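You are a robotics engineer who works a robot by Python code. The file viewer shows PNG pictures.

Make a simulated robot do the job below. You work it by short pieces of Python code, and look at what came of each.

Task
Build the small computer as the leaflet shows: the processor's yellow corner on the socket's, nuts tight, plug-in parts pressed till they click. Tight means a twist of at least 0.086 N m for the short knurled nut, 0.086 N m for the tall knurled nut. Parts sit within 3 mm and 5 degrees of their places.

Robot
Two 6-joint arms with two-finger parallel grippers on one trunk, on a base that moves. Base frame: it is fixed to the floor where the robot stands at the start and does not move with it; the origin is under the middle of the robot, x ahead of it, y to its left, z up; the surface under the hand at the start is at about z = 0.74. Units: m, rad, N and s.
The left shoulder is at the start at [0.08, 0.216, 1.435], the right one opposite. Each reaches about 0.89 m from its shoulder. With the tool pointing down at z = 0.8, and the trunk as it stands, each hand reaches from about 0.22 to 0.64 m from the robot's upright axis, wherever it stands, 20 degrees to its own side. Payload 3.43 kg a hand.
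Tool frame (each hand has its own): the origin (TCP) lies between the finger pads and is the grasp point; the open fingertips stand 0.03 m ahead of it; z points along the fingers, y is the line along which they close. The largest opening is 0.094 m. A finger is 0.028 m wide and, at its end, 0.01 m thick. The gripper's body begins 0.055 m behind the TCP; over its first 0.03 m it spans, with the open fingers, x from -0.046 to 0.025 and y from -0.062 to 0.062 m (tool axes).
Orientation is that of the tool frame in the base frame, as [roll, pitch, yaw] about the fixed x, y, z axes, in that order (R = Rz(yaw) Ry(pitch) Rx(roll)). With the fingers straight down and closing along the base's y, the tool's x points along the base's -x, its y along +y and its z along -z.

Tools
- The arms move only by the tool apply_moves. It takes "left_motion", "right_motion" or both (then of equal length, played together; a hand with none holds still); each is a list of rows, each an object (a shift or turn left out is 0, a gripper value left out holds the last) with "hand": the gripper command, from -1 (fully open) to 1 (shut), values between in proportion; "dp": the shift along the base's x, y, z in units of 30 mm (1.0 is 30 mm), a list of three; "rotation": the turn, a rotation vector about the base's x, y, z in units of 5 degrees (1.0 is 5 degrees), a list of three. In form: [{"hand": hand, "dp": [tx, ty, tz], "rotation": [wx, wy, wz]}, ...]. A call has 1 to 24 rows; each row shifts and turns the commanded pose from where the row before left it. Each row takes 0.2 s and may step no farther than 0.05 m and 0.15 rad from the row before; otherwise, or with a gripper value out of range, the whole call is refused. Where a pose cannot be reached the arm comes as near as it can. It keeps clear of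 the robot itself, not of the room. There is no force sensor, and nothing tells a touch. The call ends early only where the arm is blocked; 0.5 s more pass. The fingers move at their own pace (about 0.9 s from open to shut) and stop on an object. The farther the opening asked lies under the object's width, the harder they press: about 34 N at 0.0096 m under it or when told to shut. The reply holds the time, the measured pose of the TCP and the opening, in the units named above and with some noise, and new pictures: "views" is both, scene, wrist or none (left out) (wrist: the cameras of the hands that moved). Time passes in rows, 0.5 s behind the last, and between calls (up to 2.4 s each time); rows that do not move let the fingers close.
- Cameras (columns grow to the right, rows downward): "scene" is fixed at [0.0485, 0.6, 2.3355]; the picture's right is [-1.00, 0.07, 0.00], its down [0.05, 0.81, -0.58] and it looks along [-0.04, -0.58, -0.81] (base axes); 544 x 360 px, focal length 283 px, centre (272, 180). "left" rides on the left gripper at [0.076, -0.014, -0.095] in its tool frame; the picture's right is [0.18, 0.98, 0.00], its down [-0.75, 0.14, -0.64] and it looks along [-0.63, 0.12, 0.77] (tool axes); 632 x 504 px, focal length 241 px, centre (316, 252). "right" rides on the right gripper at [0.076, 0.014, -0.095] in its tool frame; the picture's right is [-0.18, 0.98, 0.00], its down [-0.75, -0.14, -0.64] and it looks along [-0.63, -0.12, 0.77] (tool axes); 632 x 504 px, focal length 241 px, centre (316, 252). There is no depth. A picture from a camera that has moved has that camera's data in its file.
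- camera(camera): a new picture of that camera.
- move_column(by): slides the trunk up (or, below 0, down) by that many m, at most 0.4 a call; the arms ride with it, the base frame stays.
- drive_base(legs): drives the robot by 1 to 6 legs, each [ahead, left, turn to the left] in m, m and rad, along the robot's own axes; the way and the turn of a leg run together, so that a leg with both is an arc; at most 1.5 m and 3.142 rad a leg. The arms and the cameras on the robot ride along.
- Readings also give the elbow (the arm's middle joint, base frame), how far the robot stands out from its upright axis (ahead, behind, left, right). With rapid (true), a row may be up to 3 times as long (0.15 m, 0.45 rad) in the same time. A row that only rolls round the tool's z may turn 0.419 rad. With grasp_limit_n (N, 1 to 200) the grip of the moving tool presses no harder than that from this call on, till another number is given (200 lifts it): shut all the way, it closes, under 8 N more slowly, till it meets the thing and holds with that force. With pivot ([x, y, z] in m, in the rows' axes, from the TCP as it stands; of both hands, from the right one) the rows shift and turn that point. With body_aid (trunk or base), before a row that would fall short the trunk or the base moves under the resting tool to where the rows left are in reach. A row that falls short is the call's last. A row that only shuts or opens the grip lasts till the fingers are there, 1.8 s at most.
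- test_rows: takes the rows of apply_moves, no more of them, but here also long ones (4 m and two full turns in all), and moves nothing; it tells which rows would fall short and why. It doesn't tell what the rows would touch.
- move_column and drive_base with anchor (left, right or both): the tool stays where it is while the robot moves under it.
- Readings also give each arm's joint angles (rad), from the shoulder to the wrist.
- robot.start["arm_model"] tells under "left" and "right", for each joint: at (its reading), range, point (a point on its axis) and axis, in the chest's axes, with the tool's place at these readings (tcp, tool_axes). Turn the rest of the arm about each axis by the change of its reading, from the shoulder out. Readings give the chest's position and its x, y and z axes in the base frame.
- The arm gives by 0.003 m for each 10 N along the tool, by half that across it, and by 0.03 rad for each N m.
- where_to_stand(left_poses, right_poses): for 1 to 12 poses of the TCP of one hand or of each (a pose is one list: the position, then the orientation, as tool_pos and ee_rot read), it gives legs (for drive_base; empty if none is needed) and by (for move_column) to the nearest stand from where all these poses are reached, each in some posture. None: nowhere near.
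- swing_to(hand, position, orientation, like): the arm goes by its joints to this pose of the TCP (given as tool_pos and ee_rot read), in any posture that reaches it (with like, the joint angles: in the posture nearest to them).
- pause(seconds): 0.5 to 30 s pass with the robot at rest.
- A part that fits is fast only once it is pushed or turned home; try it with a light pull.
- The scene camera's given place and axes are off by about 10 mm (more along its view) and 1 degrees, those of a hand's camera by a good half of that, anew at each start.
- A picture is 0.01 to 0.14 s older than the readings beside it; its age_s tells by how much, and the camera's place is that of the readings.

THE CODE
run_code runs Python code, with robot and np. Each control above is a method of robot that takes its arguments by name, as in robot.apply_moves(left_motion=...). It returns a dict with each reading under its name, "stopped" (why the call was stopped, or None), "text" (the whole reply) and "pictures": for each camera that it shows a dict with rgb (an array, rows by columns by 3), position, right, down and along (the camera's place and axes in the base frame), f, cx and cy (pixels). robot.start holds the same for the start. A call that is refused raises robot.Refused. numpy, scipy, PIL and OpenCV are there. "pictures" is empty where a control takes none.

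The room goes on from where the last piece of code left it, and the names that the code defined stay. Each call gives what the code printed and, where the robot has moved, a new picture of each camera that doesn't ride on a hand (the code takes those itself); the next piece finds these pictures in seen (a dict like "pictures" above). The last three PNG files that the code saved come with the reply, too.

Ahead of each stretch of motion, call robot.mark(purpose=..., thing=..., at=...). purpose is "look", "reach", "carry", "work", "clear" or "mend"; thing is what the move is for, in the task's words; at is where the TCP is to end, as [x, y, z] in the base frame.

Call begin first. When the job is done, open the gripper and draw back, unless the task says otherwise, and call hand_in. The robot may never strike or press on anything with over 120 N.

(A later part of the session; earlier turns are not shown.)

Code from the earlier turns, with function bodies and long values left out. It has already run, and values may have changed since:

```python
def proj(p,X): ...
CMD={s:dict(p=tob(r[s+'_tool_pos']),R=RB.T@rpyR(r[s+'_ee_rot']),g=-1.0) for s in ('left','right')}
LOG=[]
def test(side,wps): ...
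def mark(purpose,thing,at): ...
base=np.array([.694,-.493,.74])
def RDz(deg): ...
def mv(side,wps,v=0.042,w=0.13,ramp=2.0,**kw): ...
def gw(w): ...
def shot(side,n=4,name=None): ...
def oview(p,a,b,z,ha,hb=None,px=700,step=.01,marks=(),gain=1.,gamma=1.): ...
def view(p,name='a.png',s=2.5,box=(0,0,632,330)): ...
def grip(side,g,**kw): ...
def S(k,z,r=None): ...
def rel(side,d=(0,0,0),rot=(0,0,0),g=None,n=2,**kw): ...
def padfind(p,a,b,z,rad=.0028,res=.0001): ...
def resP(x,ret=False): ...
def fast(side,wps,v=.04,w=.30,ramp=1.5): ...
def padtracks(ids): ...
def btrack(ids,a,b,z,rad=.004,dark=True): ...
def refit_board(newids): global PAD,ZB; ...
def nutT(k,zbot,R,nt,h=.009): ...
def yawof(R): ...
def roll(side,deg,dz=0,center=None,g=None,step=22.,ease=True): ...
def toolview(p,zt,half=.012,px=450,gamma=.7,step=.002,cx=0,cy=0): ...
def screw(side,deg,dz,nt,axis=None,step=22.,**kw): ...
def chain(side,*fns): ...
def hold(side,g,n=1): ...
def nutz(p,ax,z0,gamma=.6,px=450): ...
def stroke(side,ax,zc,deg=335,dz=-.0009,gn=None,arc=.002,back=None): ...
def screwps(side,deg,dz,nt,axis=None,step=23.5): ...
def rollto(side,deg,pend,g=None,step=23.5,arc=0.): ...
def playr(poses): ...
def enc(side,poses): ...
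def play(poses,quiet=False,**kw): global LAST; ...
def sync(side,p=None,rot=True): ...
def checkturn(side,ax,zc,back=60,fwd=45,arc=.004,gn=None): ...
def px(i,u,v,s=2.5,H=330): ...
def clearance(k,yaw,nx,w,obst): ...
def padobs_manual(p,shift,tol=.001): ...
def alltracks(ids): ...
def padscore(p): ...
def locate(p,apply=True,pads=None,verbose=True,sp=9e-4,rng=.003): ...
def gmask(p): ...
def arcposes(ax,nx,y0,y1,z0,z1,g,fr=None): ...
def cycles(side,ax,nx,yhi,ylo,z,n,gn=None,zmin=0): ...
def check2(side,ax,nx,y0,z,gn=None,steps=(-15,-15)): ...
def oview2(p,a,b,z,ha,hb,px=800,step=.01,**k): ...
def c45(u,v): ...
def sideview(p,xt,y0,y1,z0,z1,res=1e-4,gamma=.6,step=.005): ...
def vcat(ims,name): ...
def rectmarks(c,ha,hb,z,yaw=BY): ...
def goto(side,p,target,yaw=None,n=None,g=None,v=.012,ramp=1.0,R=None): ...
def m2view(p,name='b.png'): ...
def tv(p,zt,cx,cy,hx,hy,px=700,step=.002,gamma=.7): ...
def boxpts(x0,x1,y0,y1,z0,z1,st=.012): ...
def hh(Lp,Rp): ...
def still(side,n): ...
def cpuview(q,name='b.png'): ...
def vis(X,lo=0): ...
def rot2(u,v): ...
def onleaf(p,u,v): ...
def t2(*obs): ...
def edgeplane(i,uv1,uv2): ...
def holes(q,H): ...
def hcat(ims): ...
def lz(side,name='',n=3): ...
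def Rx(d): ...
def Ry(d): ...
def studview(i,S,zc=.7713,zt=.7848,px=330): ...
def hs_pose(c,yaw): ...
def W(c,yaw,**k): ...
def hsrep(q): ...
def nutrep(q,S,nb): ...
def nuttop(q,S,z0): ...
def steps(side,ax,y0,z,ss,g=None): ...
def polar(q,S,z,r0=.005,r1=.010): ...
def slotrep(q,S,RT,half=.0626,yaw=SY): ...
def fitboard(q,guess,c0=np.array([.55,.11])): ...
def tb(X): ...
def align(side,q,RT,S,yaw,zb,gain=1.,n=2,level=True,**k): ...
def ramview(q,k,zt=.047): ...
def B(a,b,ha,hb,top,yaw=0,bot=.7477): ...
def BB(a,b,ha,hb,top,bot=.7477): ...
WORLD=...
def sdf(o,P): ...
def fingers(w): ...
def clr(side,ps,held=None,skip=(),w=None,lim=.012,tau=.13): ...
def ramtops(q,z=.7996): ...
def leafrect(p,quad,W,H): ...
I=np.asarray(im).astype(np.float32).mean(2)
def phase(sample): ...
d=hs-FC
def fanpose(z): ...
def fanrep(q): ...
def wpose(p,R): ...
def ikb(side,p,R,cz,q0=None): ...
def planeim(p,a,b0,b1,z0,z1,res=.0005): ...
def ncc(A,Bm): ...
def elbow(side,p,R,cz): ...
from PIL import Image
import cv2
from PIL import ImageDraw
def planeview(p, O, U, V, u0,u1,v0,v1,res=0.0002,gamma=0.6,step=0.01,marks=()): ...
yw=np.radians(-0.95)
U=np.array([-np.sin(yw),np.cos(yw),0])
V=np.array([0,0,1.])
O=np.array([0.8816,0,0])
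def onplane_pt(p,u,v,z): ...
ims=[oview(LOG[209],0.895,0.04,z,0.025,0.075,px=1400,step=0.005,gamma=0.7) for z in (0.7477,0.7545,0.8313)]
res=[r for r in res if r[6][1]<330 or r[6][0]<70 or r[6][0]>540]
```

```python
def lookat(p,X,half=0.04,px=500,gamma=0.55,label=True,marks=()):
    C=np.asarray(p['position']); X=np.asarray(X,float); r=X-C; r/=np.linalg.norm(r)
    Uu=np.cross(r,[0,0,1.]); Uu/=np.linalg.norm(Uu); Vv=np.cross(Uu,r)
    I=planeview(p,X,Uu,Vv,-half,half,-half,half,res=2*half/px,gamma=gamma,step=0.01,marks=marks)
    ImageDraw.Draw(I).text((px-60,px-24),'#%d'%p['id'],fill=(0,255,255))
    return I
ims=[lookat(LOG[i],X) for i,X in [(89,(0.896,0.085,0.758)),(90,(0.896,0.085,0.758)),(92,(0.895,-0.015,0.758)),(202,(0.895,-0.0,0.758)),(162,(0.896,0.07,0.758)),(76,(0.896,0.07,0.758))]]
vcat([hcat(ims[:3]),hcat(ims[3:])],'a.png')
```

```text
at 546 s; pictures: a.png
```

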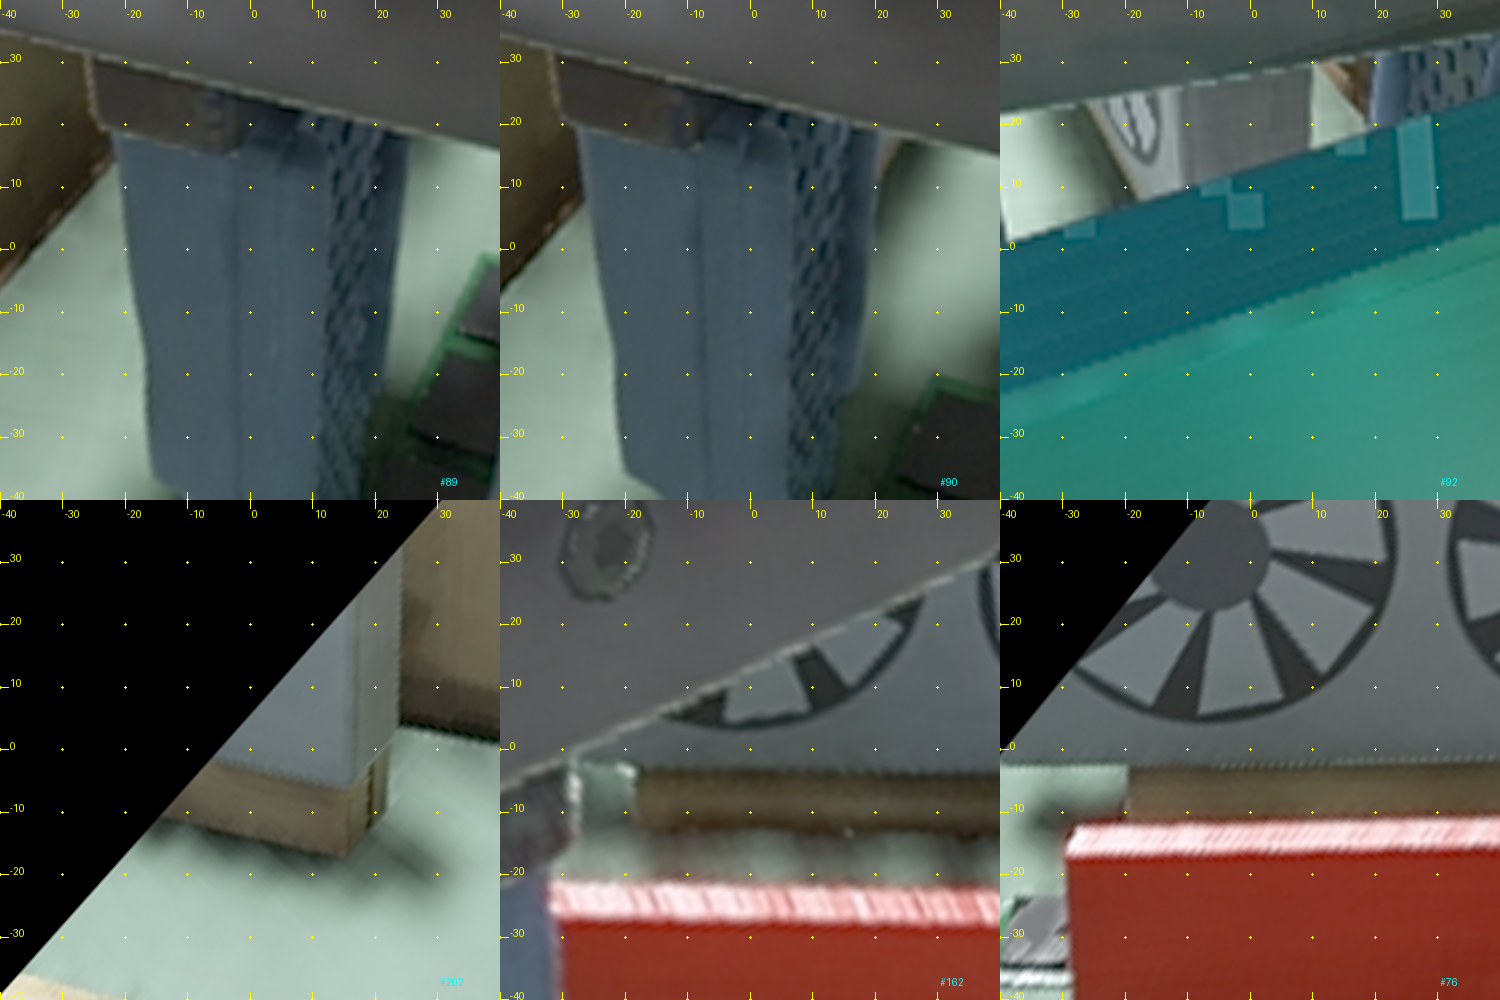

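```python
Rg=Ry(-1.7)@RDz(-90.95)
tgt=np.array([0.8907,0.033,0.869])
print(test('right',[dict(p=tgt+[0.002,0,0],R=Rg),dict(p=np.array([0.8936,0.033,0.842]),R=Rg)]))
print(clr('right',[dict(p=tgt,R=Rg,g=gw(0.032)),dict(p=np.array([0.8916,0.033,0.842]),R=Rg,g=gw(0.032))]) if False else '')
mark('reach','graphics card',[0.8916,0.033,0.842])
goto('right',LOG[209],tgt,R=Rg,n=4)
q=lz('right','gpu over')
vcat([oview(q,0.895,0.04,0.8313,0.03,0.075,px=1300,step=0.005,gamma=0.7)],'a.png')
view(q,'b.png',s=2.0,box=(0,0,632,504))
```

```text
every row is in reach
None

right t 547.4 cmd [0.8927 0.0326 0.8699] is-cmd mm [-1.5 -0.4 -2.3] rot err deg [ 0.08 -0.17 -0.25] w 0.0318 q [-0.284, 1.169, 0.0, 0.611, -0.009, -1.754, 1.901] chest z 1.1506
shot 210 right gpu over
locate: too few pads in view 2
   located [891.18  32.97 867.74] cmd [892.7  32.6 869.9] dz -2.2 tilt [0.0267 0.0006] yaw -90.89 w 0.0318
at 547 s; pictures: scene, a.png, b.png
```

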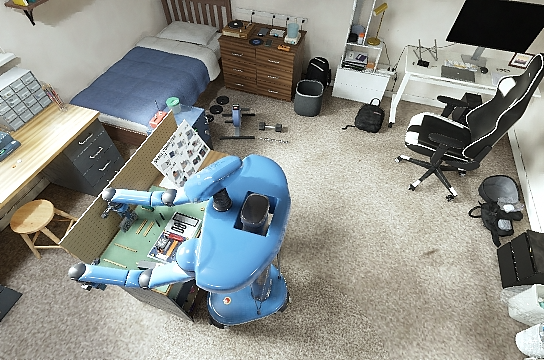

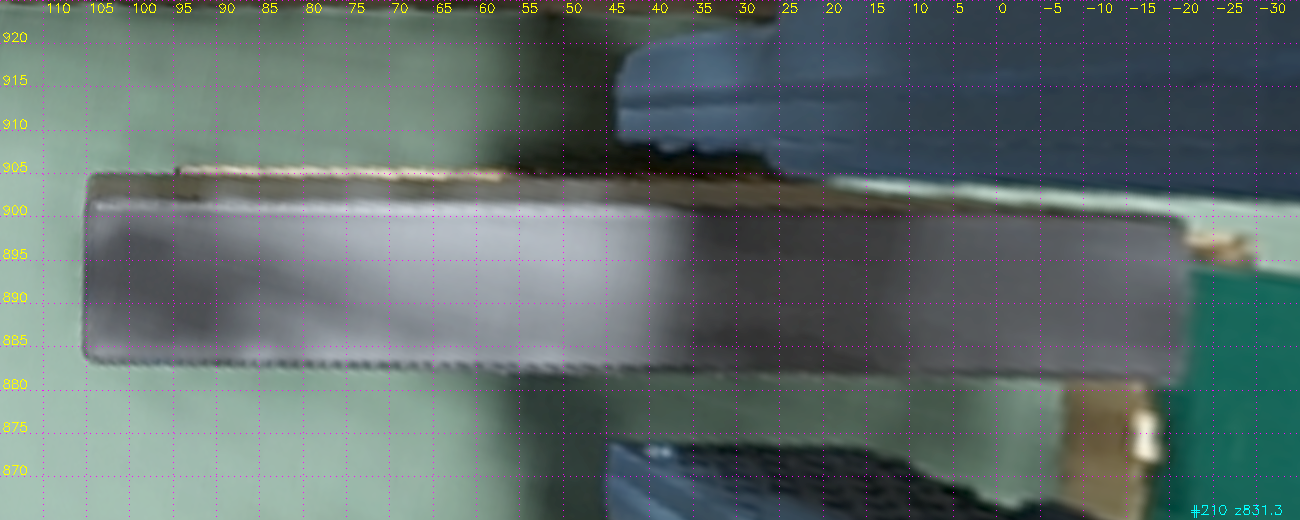

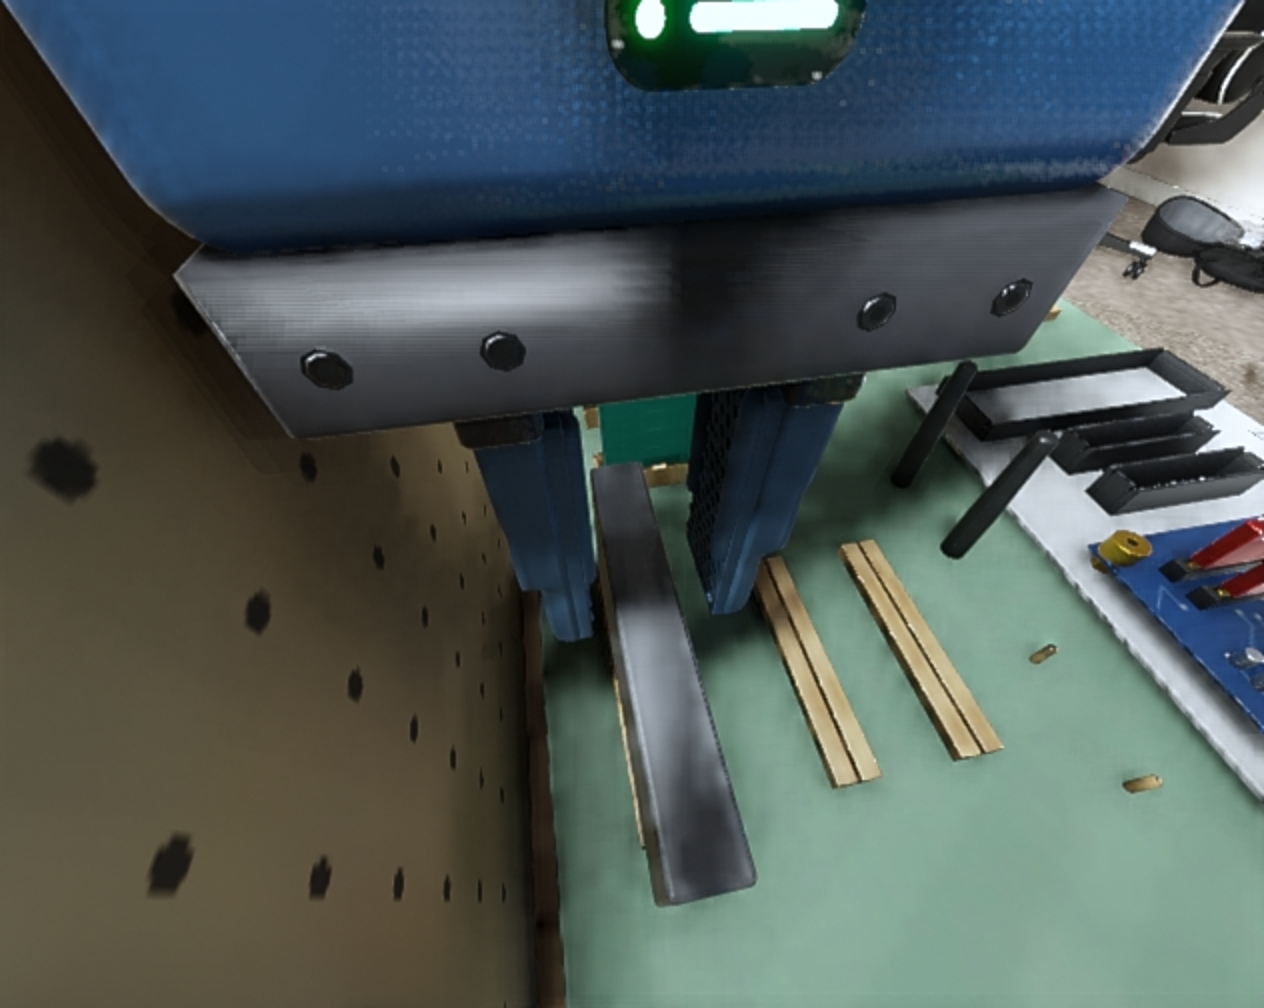

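```python
goto('right',q,np.array([0.8918,0.033,0.8355]),R=Rg,n=5)
q=lz('right','gpu pre-grip')
im1=tv(q,0.0042,0.005,0.0,0.075,0.022,px=1300,step=0.005)
vcat([im1],'a.png')
```

```text
right t 548.7 cmd [0.8934 0.0326 0.8378] is-cmd mm [-1.9  1.1 -1.2] rot err deg [ 0.1   0.06 -0.18] w 0.0318 q [-0.284, 1.169, 0.0, 0.511, -0.009, -1.656, 1.901] chest z 1.1524
shot 211 right gpu pre-grip
locate: too few pads in view 0
   located [891.76  33.84 836.41] cmd [893.4  32.6 837.8] dz -1.4 tilt [ 0.0262 -0.0009] yaw -90.89 w 0.0318
at 549 s; pictures: scene, a.png
```

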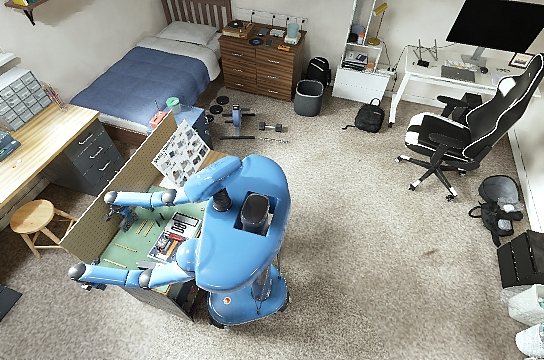

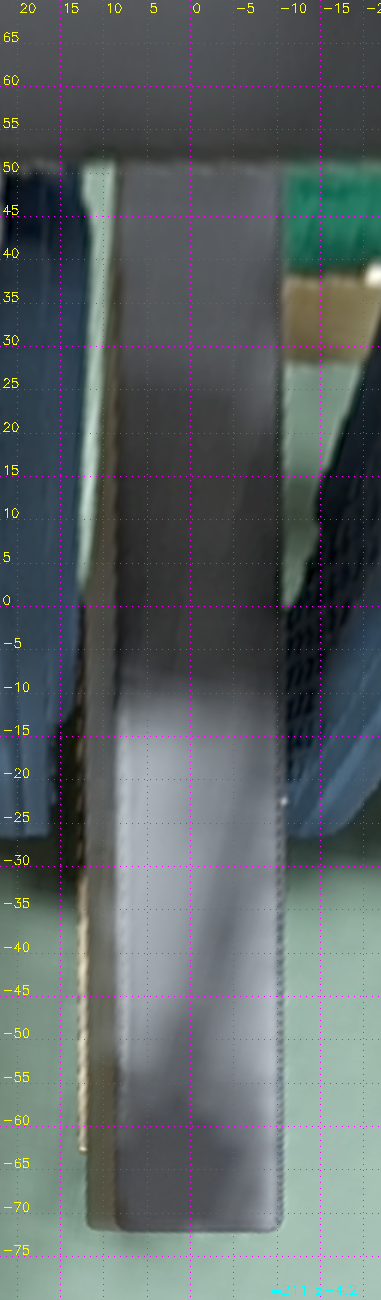

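```python
grip('right',1.0,grasp_limit_n=200)
q=lz('right','gpu gripped')
qg=q
hc=hcat([tv(LOG[211],0.0051,0.005,0.0,0.075,0.022,px=1300,step=0.005),tv(q,0.0051,0.005,0.0,0.075,0.022,px=1300,step=0.005),tv(q,0.073,0.005,0.0,0.075,0.022,px=1300,step=0.005)])
vcat([hc],'a.png')
```

```text
right t 549.5 cmd [0.8934 0.0326 0.8378] is-cmd mm [-2.3  1.1 -1.4] rot err deg [ 0.11  0.01 -0.18] w 0.0237 q [-0.284, 1.162, 0.0, 0.524, -0.009, -1.66, 1.901] chest z 1.1524
shot 212 right gpu gripped
locate: too few pads in view 0
   located [891.33  33.76 836.21] cmd [893.4  32.6 837.8] dz -1.6 tilt [ 0.0271 -0.0007] yaw -90.88 w 0.0237
at 550 s; pictures: scene, a.png
```

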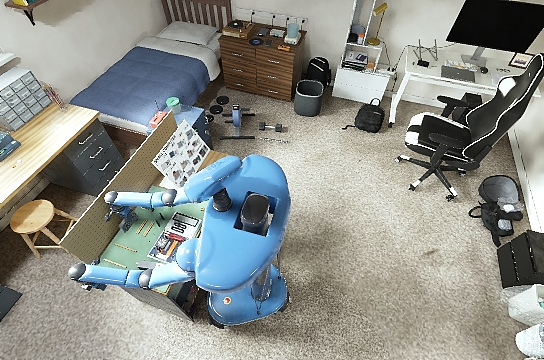

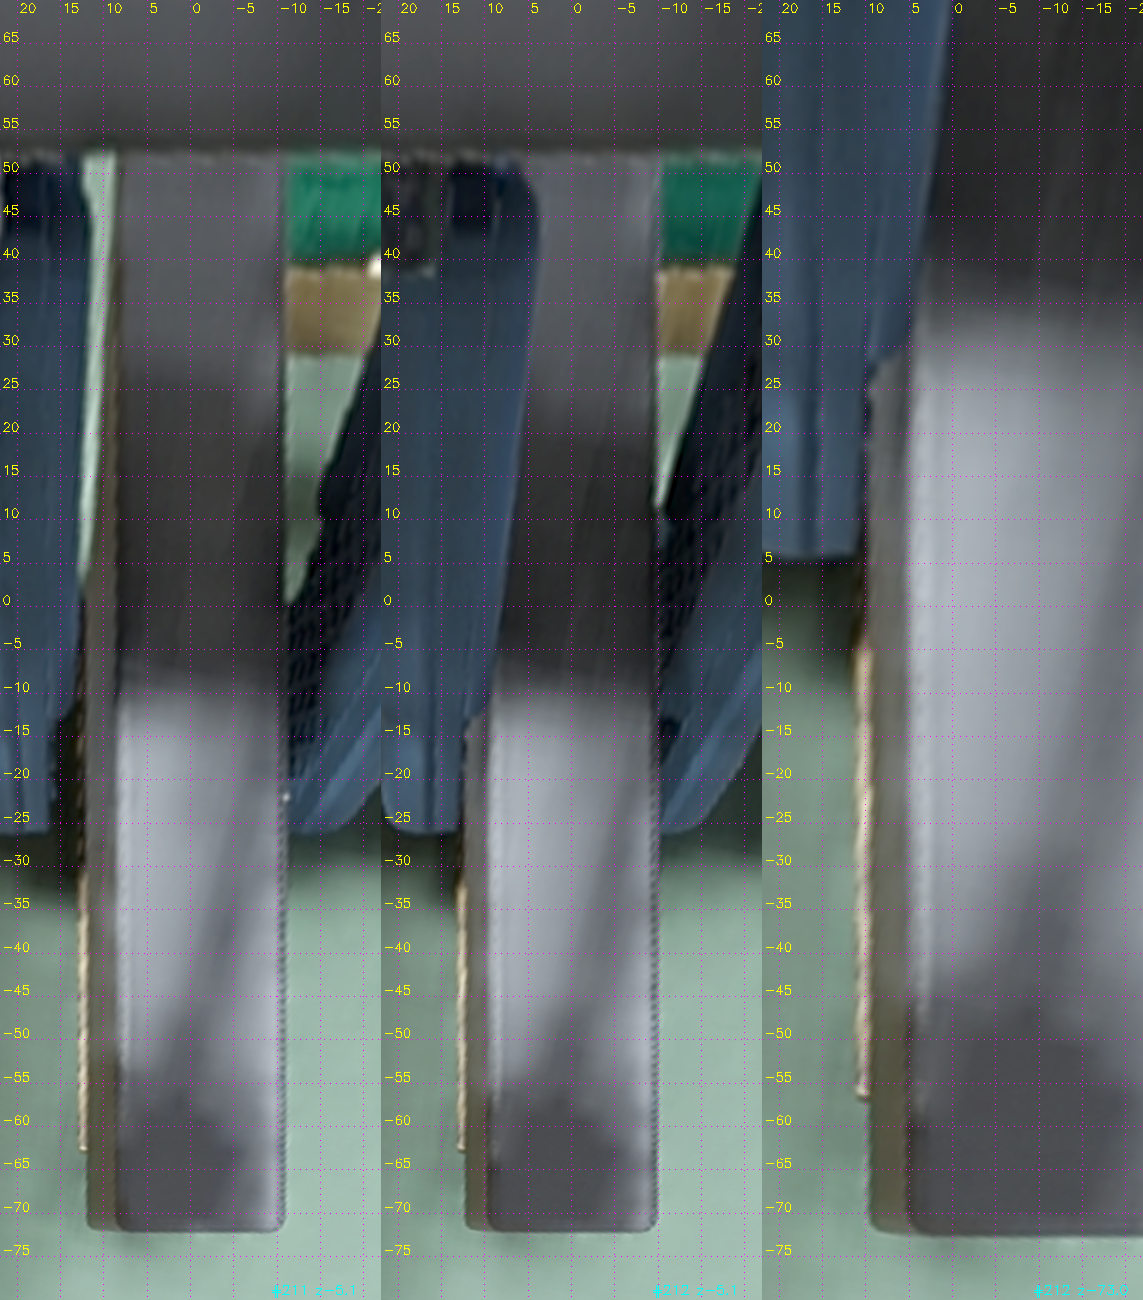

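```python
print([(p['id'],p['name'],round(p['w']*1000,1)) for p in LOG[179:] if 'w' in p])
q=shot('right',4,'gpu gripped 2')
print(q['w'])
view(q,'a.png',s=7,box=(220,130,420,320))
```

```text
[(179, '', 15.7), (180, '', 5.8), (181, '', 5.8), (182, '', 5.8), (183, '', 5.8), (184, '', 5.8), (185, '', 5.8), (186, '', 5.8), (187, '', 5.8), (188, '', 14.2), (189, '', 11.4), (190, '', 5.4), (191, '', 9.5), (192, '', 5.8), (193, '', 5.8), (194, '', 5.8), (195, '', 5.8), (196, '', 5.8), (197, '', 5.8), (198, '', 9.2), (199, '', 0.0), (200, '', 0.0), (201, 'over fan', 67.7), (202, 'fan gripped', 56.9), (203, '', 56.9), (204, '', 56.9), (205, '', 56.9), (206, '', 56.9), (207, '', 56.9), (208, '', 56.9), (209, 'over gpu', 31.8), (210, 'gpu over', 31.8), (211, 'gpu pre-grip', 31.8), (212, 'gpu gripped', 23.7)]
shot 213 right gpu gripped 2
0.0237
at 550 s; pictures: a.png
```

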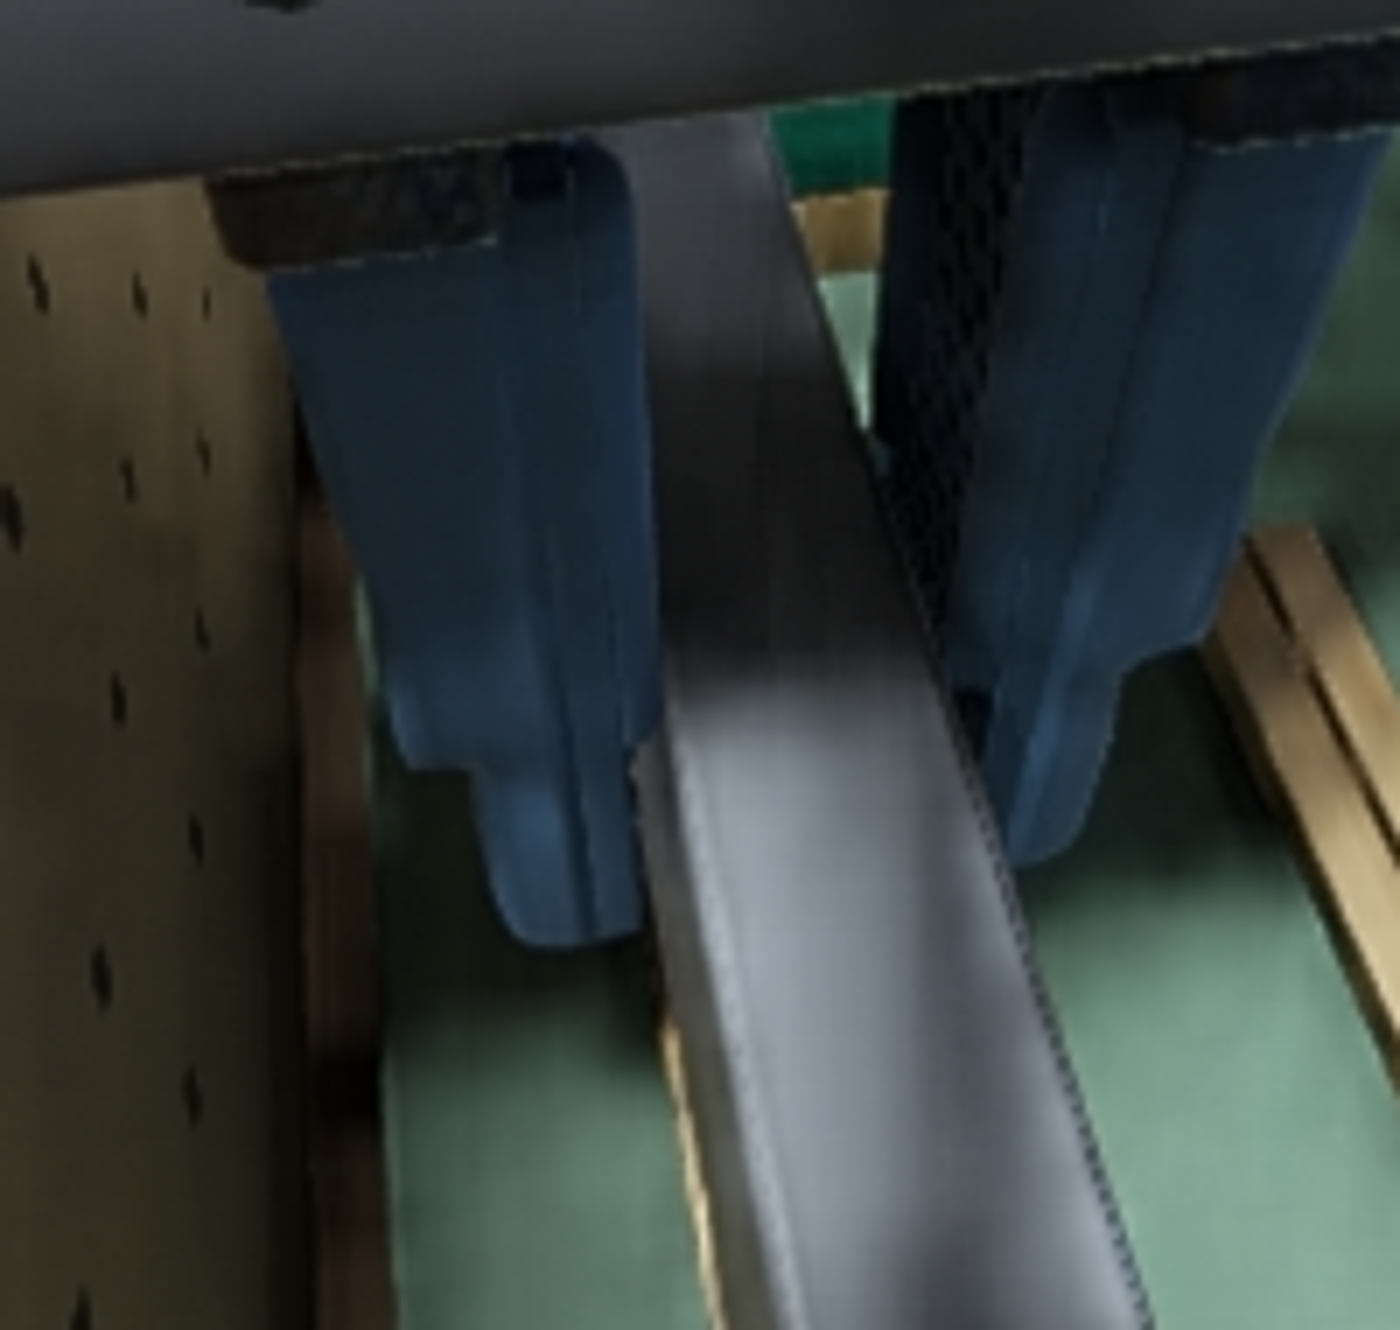

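```python
view(LOG[199],'a.png',s=5,box=(220,130,420,320))
view(LOG[2],'b.png',s=4,box=(190,160,560,330))
view(LOG[211],'c.png',s=5,box=(220,130,420,320))
```

```text
at 550 s; pictures: a.png, b.png, c.png
```

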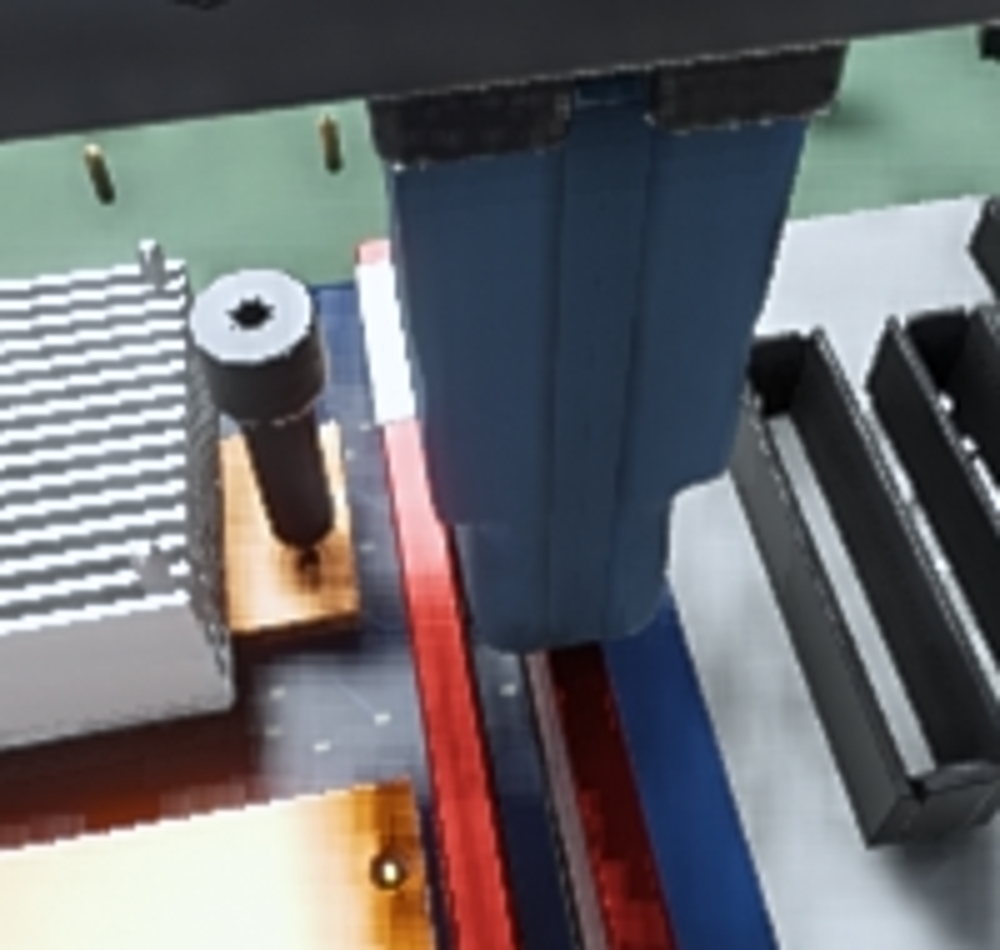

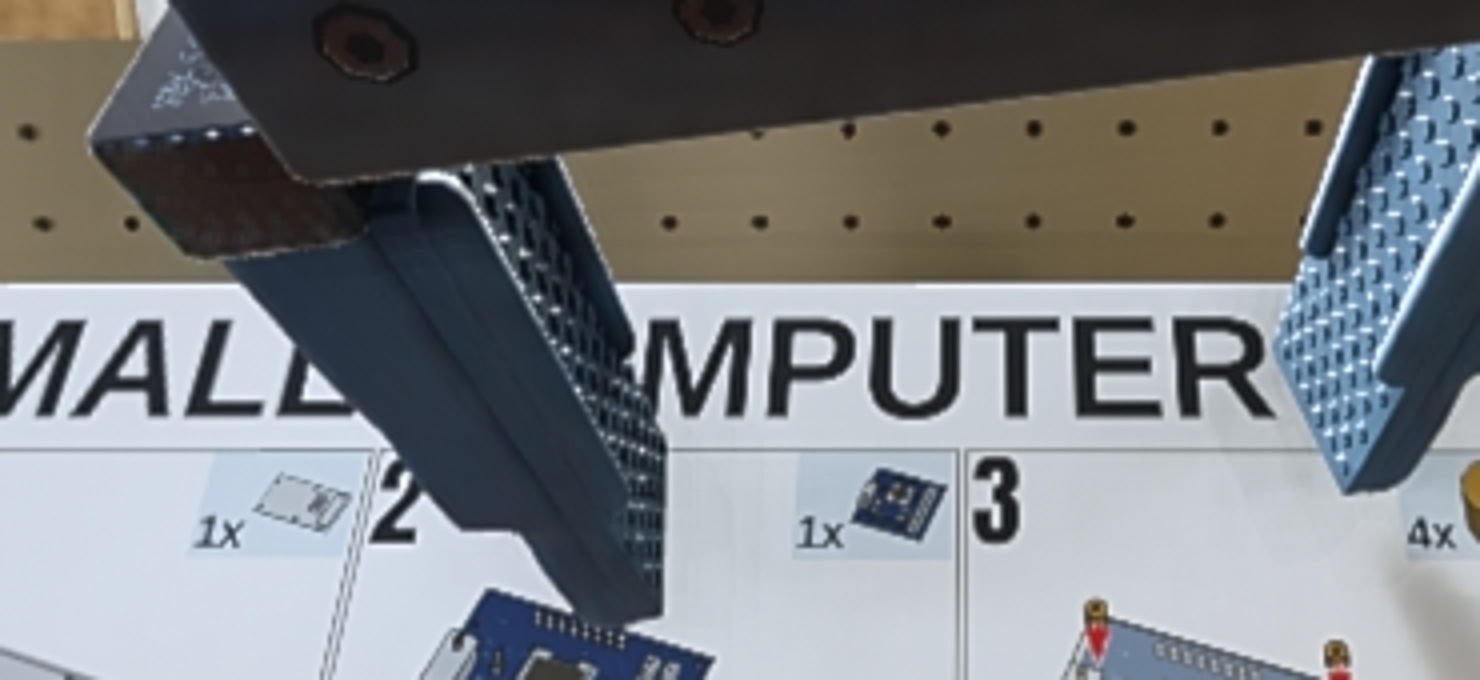

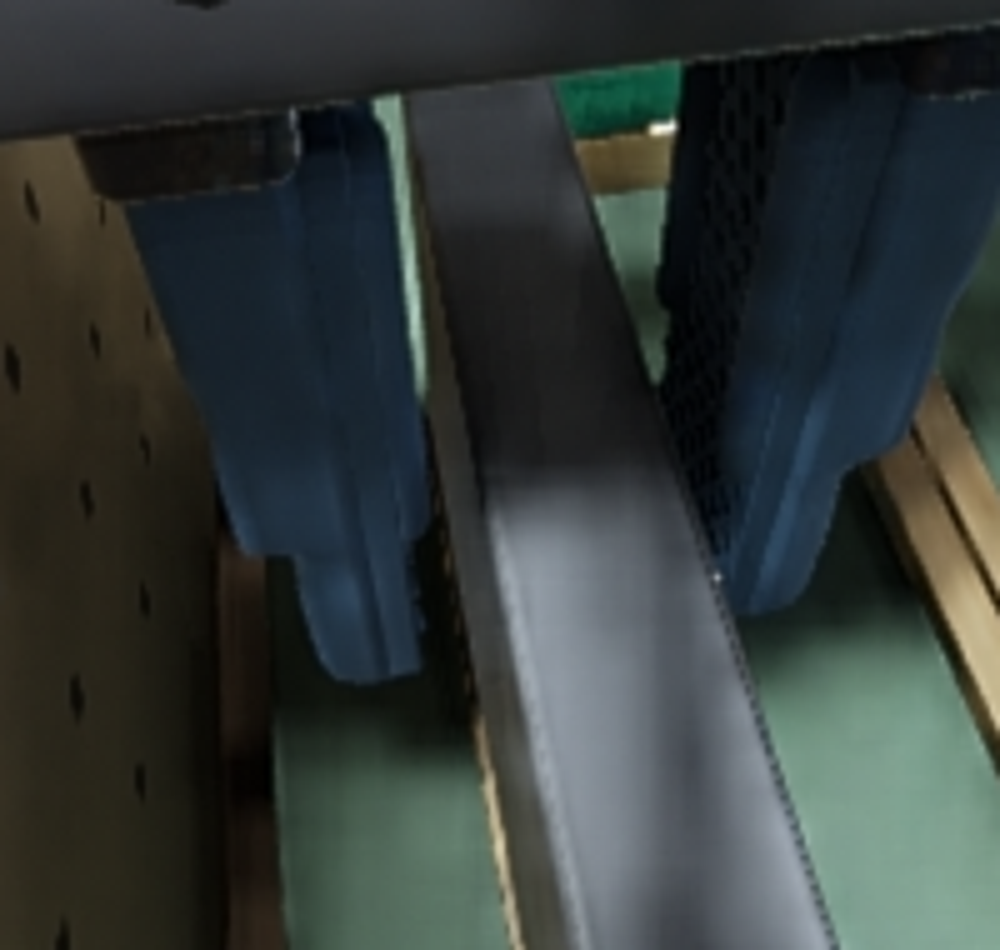

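```python
mark('mend','graphics card',[0.8912,0.033,0.8435])
grip('right',gw(0.029))
rel('right',(-0.4,0,6.5),n=2)
q=lz('right','gpu regrip pose')
hc=hcat([tv(q,q['T'][2]-0.8313,0.005,0.0,0.075,0.022,px=1300,step=0.005)])
vcat([hc],'a.png')
```

```text
right t 550.3 cmd [0.8934 0.0326 0.8378] is-cmd mm [-1.6  0.8 -1.5] rot err deg [ 0.11  0.03 -0.18] w 0.0289 q [-0.284, 1.166, 0.0, 0.515, -0.009, -1.656, 1.901] chest z 1.1524
right t 551.0 cmd [0.8931 0.0324 0.8444] is-cmd mm [-2.1  1.2 -1.6] rot err deg [ 0.12  0.   -0.18] w 0.0289 q [-0.284, 1.161, 0.0, 0.546, -0.009, -1.681, 1.901] chest z 1.1524
shot 214 right gpu regrip pose
locate: too few pads in view 1
   located [891.37  33.66 842.65] cmd [893.1  32.4 844.4] dz -1.8 tilt [0.0272 0.    ] yaw -90.90 w 0.0289
at 551 s; pictures: scene, a.png
```

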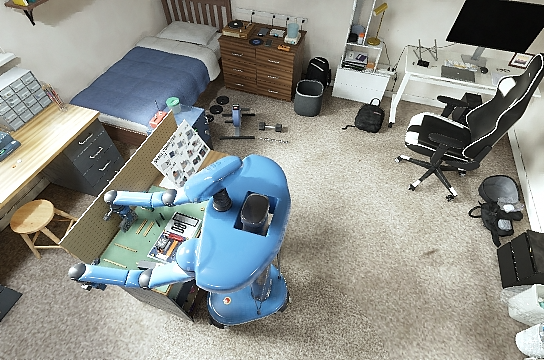

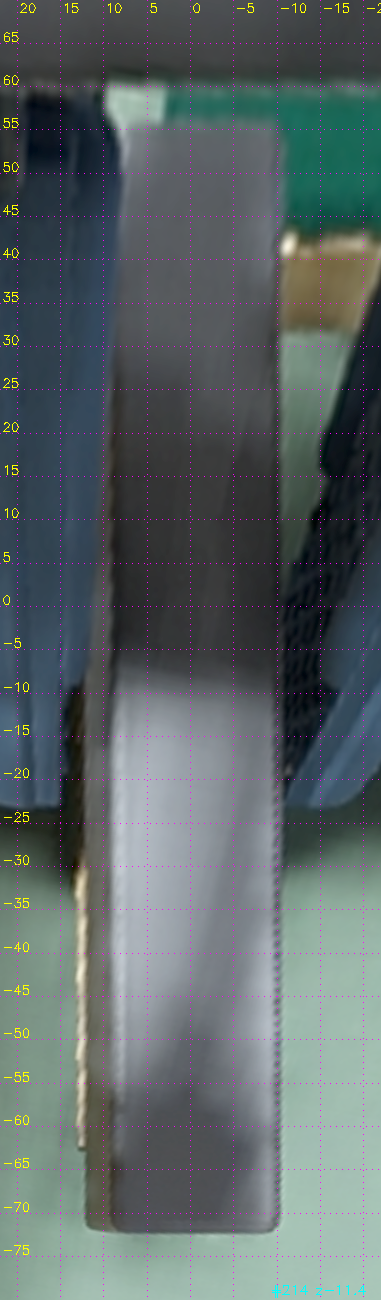

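```python
grip('right',1.0)
q=lz('right','gpu gripped on pads')
qg=q
zt=q['T'][2]-0.8313
print(zt)
hc=hcat([tv(q,zt,0.005,0.0,0.075,0.022,px=1300,step=0.005),tv(q,zt+0.068,0.005,0.0,0.075,0.022,px=1300,step=0.005)])
vcat([hc],'a.png')
```

```text
right t 551.8 cmd [0.8931 0.0324 0.8444] is-cmd mm [-2.7  0.8 -1.6] rot err deg [ 0.09  0.09 -0.19] w 0.02 q [-0.284, 1.159, 0.0, 0.55, -0.009, -1.686, 1.901] chest z 1.1524
shot 215 right gpu gripped on pads
locate: too few pads in view 1
   located [890.79  33.32 842.72] cmd [893.1  32.4 844.4] dz -1.7 tilt [ 0.0259 -0.0004] yaw -90.91 w 0.02
0.011420379394117885
at 552 s; pictures: scene, a.png
```

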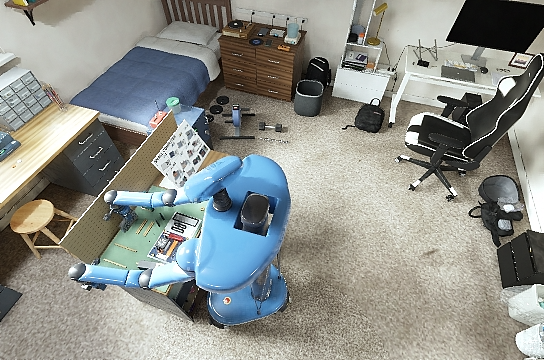

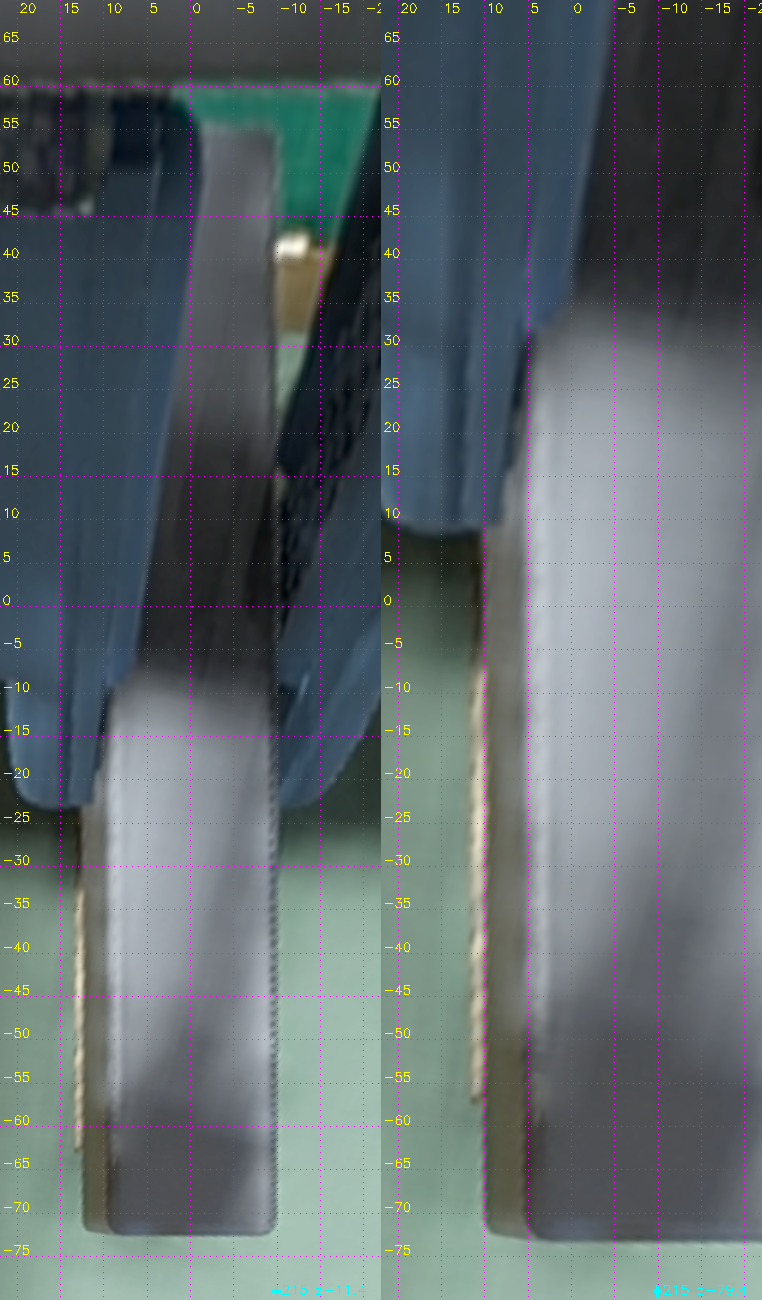

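```python
mark('carry','graphics card',[0.531,0.118,0.86])
mv('right',[dict(p=CMD['right']['p']+np.array([-0.0007,0,0.022]),R=CMD['right']['R']),dict(p=CMD['right']['p']+np.array([-0.014,0,0.048]),R=CMD['right']['R'])],v=0.02)
q=lz('right','gpu lifted')
hc=hcat([tv(q,zt,0.005,0.0,0.075,0.022,px=1000,step=0.005),tv(q,zt+0.068,0.005,0.0,0.075,0.022,px=1000,step=0.005)])
vcat([hc],'a.png')
vcat([oview(q,0.895,0.04,0.761,0.025,0.075,px=1400,step=0.005,gamma=0.7)],'b.png')
```

```text
right t 553.3 cmd [0.8793 0.0324 0.8924] is-cmd mm [-2.9  1.9  0.2] rot err deg [ 0.11 -0.02 -0.13] w 0.0198 q [-0.293, 1.114, 0.0, 0.803, -0.01, -1.89, 1.906] chest z 1.1524
shot 216 right gpu lifted
   located [876.98  34.07 892.23] cmd [879.3  32.4 892.4] dz -0.2 tilt [ 0.0271 -0.0005] yaw -90.87 w 0.0198
at 553 s; pictures: scene, a.png, b.png
```

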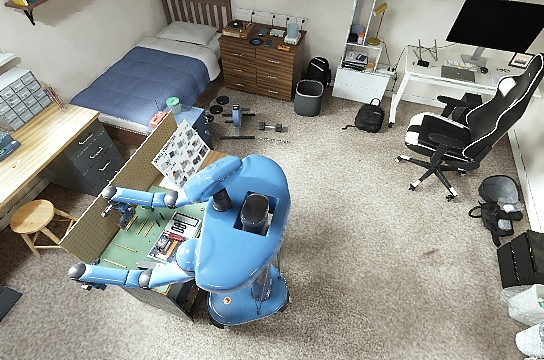

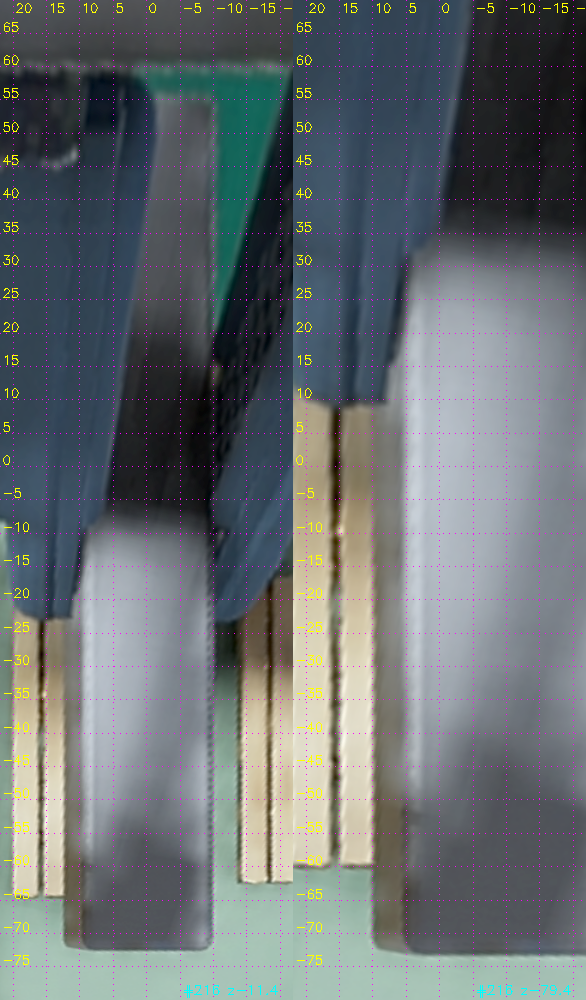

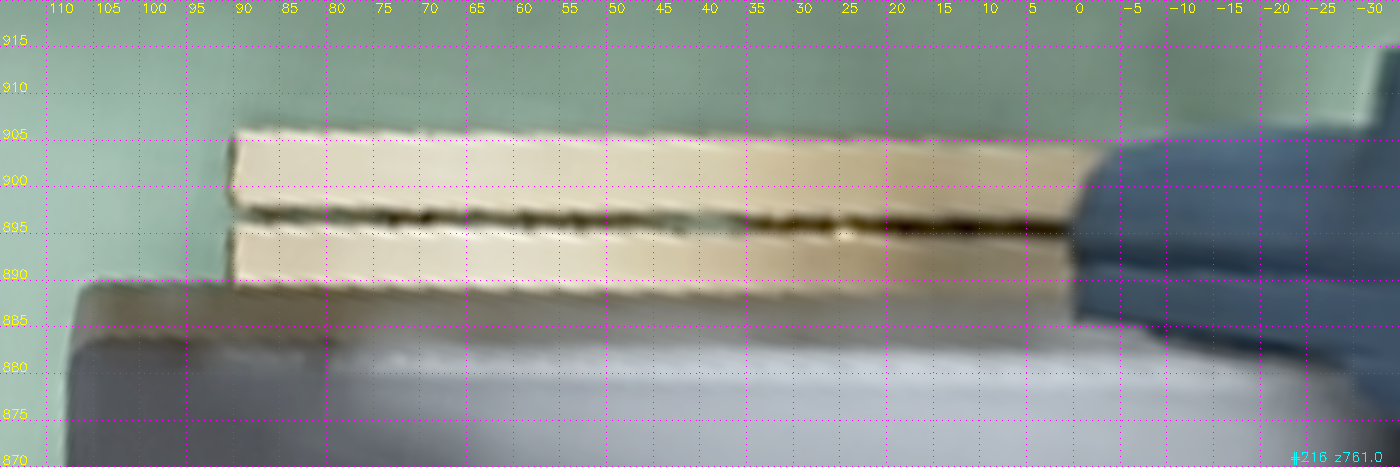

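```python
WORLD.pop('gpu',None)
Ls=[p for p in LOG if p.get('side')=='left']
print([(p['id'],round(p['w']*1000)) for p in Ls[-25:]])
pl=Ls[-1]
# camera in tool frame (left)
Rt=pl['Rt']; Tt=pl['T']
camL=dict(pos=Rt.T@(pl['position']-Tt),right=Rt.T@pl['right'],down=Rt.T@pl['down'],along=Rt.T@pl['along'])
print(camL)
def fakeL(p,R):
    d=dict(pl); d['position']=p+R@camL['pos']; d['right']=R@camL['right']; d['down']=R@camL['down']; d['along']=R@camL['along']; return d
def cardpts(p,R):
    P=[(x,y,z) for x in (0.072,-0.055) for y in (-0.01,0.01) for z in (0.0114,0.08)]+[(0.05,0.0025,0.095),(-0.05,0.0025,0.095)]
    return np.array(P)@R.T+p
base=[p for p in Ls if 0.04<p['w']<0.075][-1]
I=Image.fromarray(np.asarray(base['rgb']).astype(np.uint8)); d=ImageDraw.Draw(I)
cands=[((0.66,0.31,0.95),-5,(0.76,0.10,0.96),(255,0,0)),((0.66,0.31,0.95),-20,(0.76,0.10,0.96),(0,255,0)),((0.70,0.30,0.96),0,(0.80,0.10,0.98),(255,255,0)),((0.68,0.26,0.955),0,(0.78,0.08,0.94),(0,255,255))]
for lp,ly,rp,col in cands:
    f=fakeL(np.array(lp),RDz(ly)); X=cardpts(np.array(rp),RDz(-92))
    uv=proj(f,X)
    for u,v in uv: d.ellipse([u-2,v-2,u+2,v+2],outline=col)
    for k in (-2,-1):
        r=X[k]-f['position']; print(lp,ly,rp,'el %.0f az %.0f d %.0f'%(np.degrees(np.arctan2(-r[2],np.hypot(*r[:2]))),np.degrees(np.arctan2(r[1],r[0])),np.linalg.norm(r)*1000),np.round(uv[k]))
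I.rotate(180).resize((1264,1008)).save('a.png')
```

```text
[(48, 20), (49, 14), (50, 13), (51, 13), (52, 14), (53, 32), (79, 27), (81, 27), (83, 25), (84, 25), (86, 28), (88, 28), (89, 22), (90, 27), (91, 21), (93, 21), (95, 21), (96, 21), (97, 21), (98, 21), (99, 21), (100, 21), (101, 21), (102, 2), (103, 2)]
{'pos': array([ 0.0728, -0.0149, -0.0873]), 'right': array([ 0.1868,  0.9824, -0.0034]), 'down': array([-0.7504,  0.1405, -0.6459]), 'along': array([-0.634 ,  0.1232,  0.7634])}
Traceback (most recent call last):
  File "code238", line 14, in <module>
    base=[p for p in Ls if 0.04<p['w']<0.075][-1]
         ~~~~~~~~~~~~~~~~~~~~~~~~~~~~~~~~~~~~^^^^
IndexError: list index out of range
at 553 s; pictures: none, as the robot has not moved
```

```python
base=LOG[53]
I=Image.fromarray(np.asarray(base['rgb']).astype(np.uint8)); d=ImageDraw.Draw(I)
cands=[((0.66,0.31,0.95),-5,(0.76,0.10,0.96),(255,0,0)),((0.66,0.31,0.95),-20,(0.76,0.10,0.96),(0,255,0)),((0.70,0.30,0.96),0,(0.80,0.10,0.98),(255,255,0)),((0.68,0.26,0.955),0,(0.78,0.08,0.94),(0,255,255))]
for lp,ly,rp,col in cands:
    f=fakeL(np.array(lp),RDz(ly)); X=cardpts(np.array(rp),RDz(-92))
    uv=proj(f,X)
    for u,v in uv: d.ellipse([u-2,v-2,u+2,v+2],outline=col)
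    for k in (-2,-1):
        r=X[k]-f['position']; print(lp,ly,rp,'el %.0f az %.0f d %.0f'%(np.degrees(np.arctan2(-r[2],np.hypot(*r[:2]))),np.degrees(np.arctan2(r[1],r[0])),np.linalg.norm(r)*1000),np.round(uv[k]))
I.rotate(180).resize((1264,1008)).save('a.png')
```

```text
(0.66, 0.31, 0.95) -5 (0.76, 0.1, 0.96) el 36 az -40 d 291 [143. 265.]
(0.66, 0.31, 0.95) -5 (0.76, 0.1, 0.96) el 29 az -55 d 351 [ 31. 255.]
(0.66, 0.31, 0.95) -20 (0.76, 0.1, 0.96) el 35 az -44 d 301 [187. 292.]
(0.66, 0.31, 0.95) -20 (0.76, 0.1, 0.96) el 28 az -57 d 365 [102. 300.]
(0.7, 0.3, 0.96) 0 (0.8, 0.1, 0.98) el 36 az -37 d 276 [134. 262.]
(0.7, 0.3, 0.96) 0 (0.8, 0.1, 0.98) el 29 az -54 d 334 [  6. 243.]
(0.68, 0.26, 0.955) 0 (0.78, 0.08, 0.94) el 43 az -33 d 289 [174. 242.]
(0.68, 0.26, 0.955) 0 (0.78, 0.08, 0.94) el 36 az -51 d 340 [ 65. 224.]
at 553 s; pictures: a.png
```

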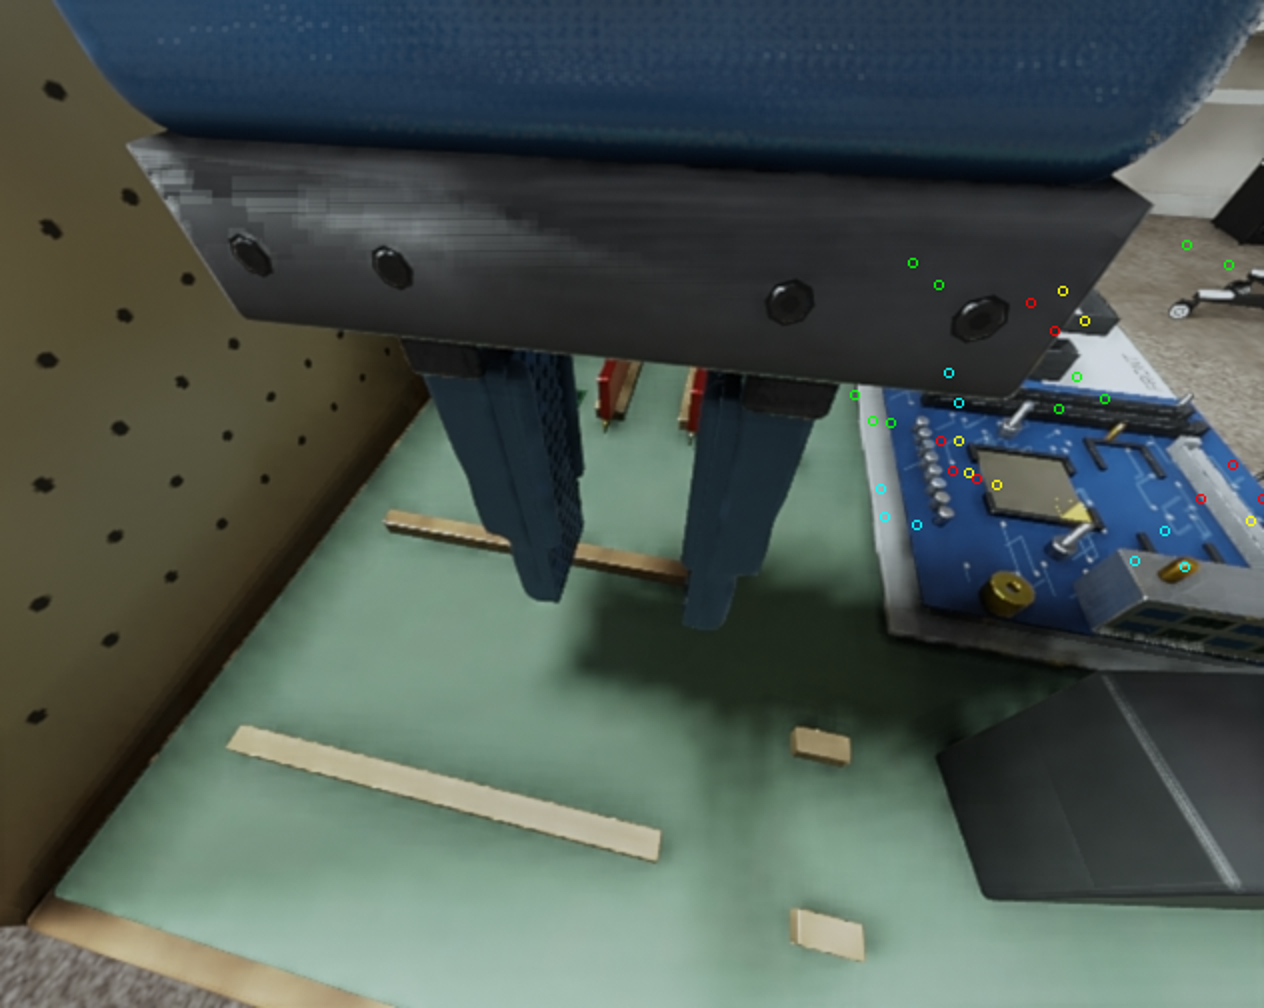

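```python
from matplotlib.path import Path
```

```text
Traceback (most recent call last):
  File "code240", line 1, in <module>
    from matplotlib.path import Path
ModuleNotFoundError: No module named 'matplotlib'
at 553 s; pictures: none, as the robot has not moved
```

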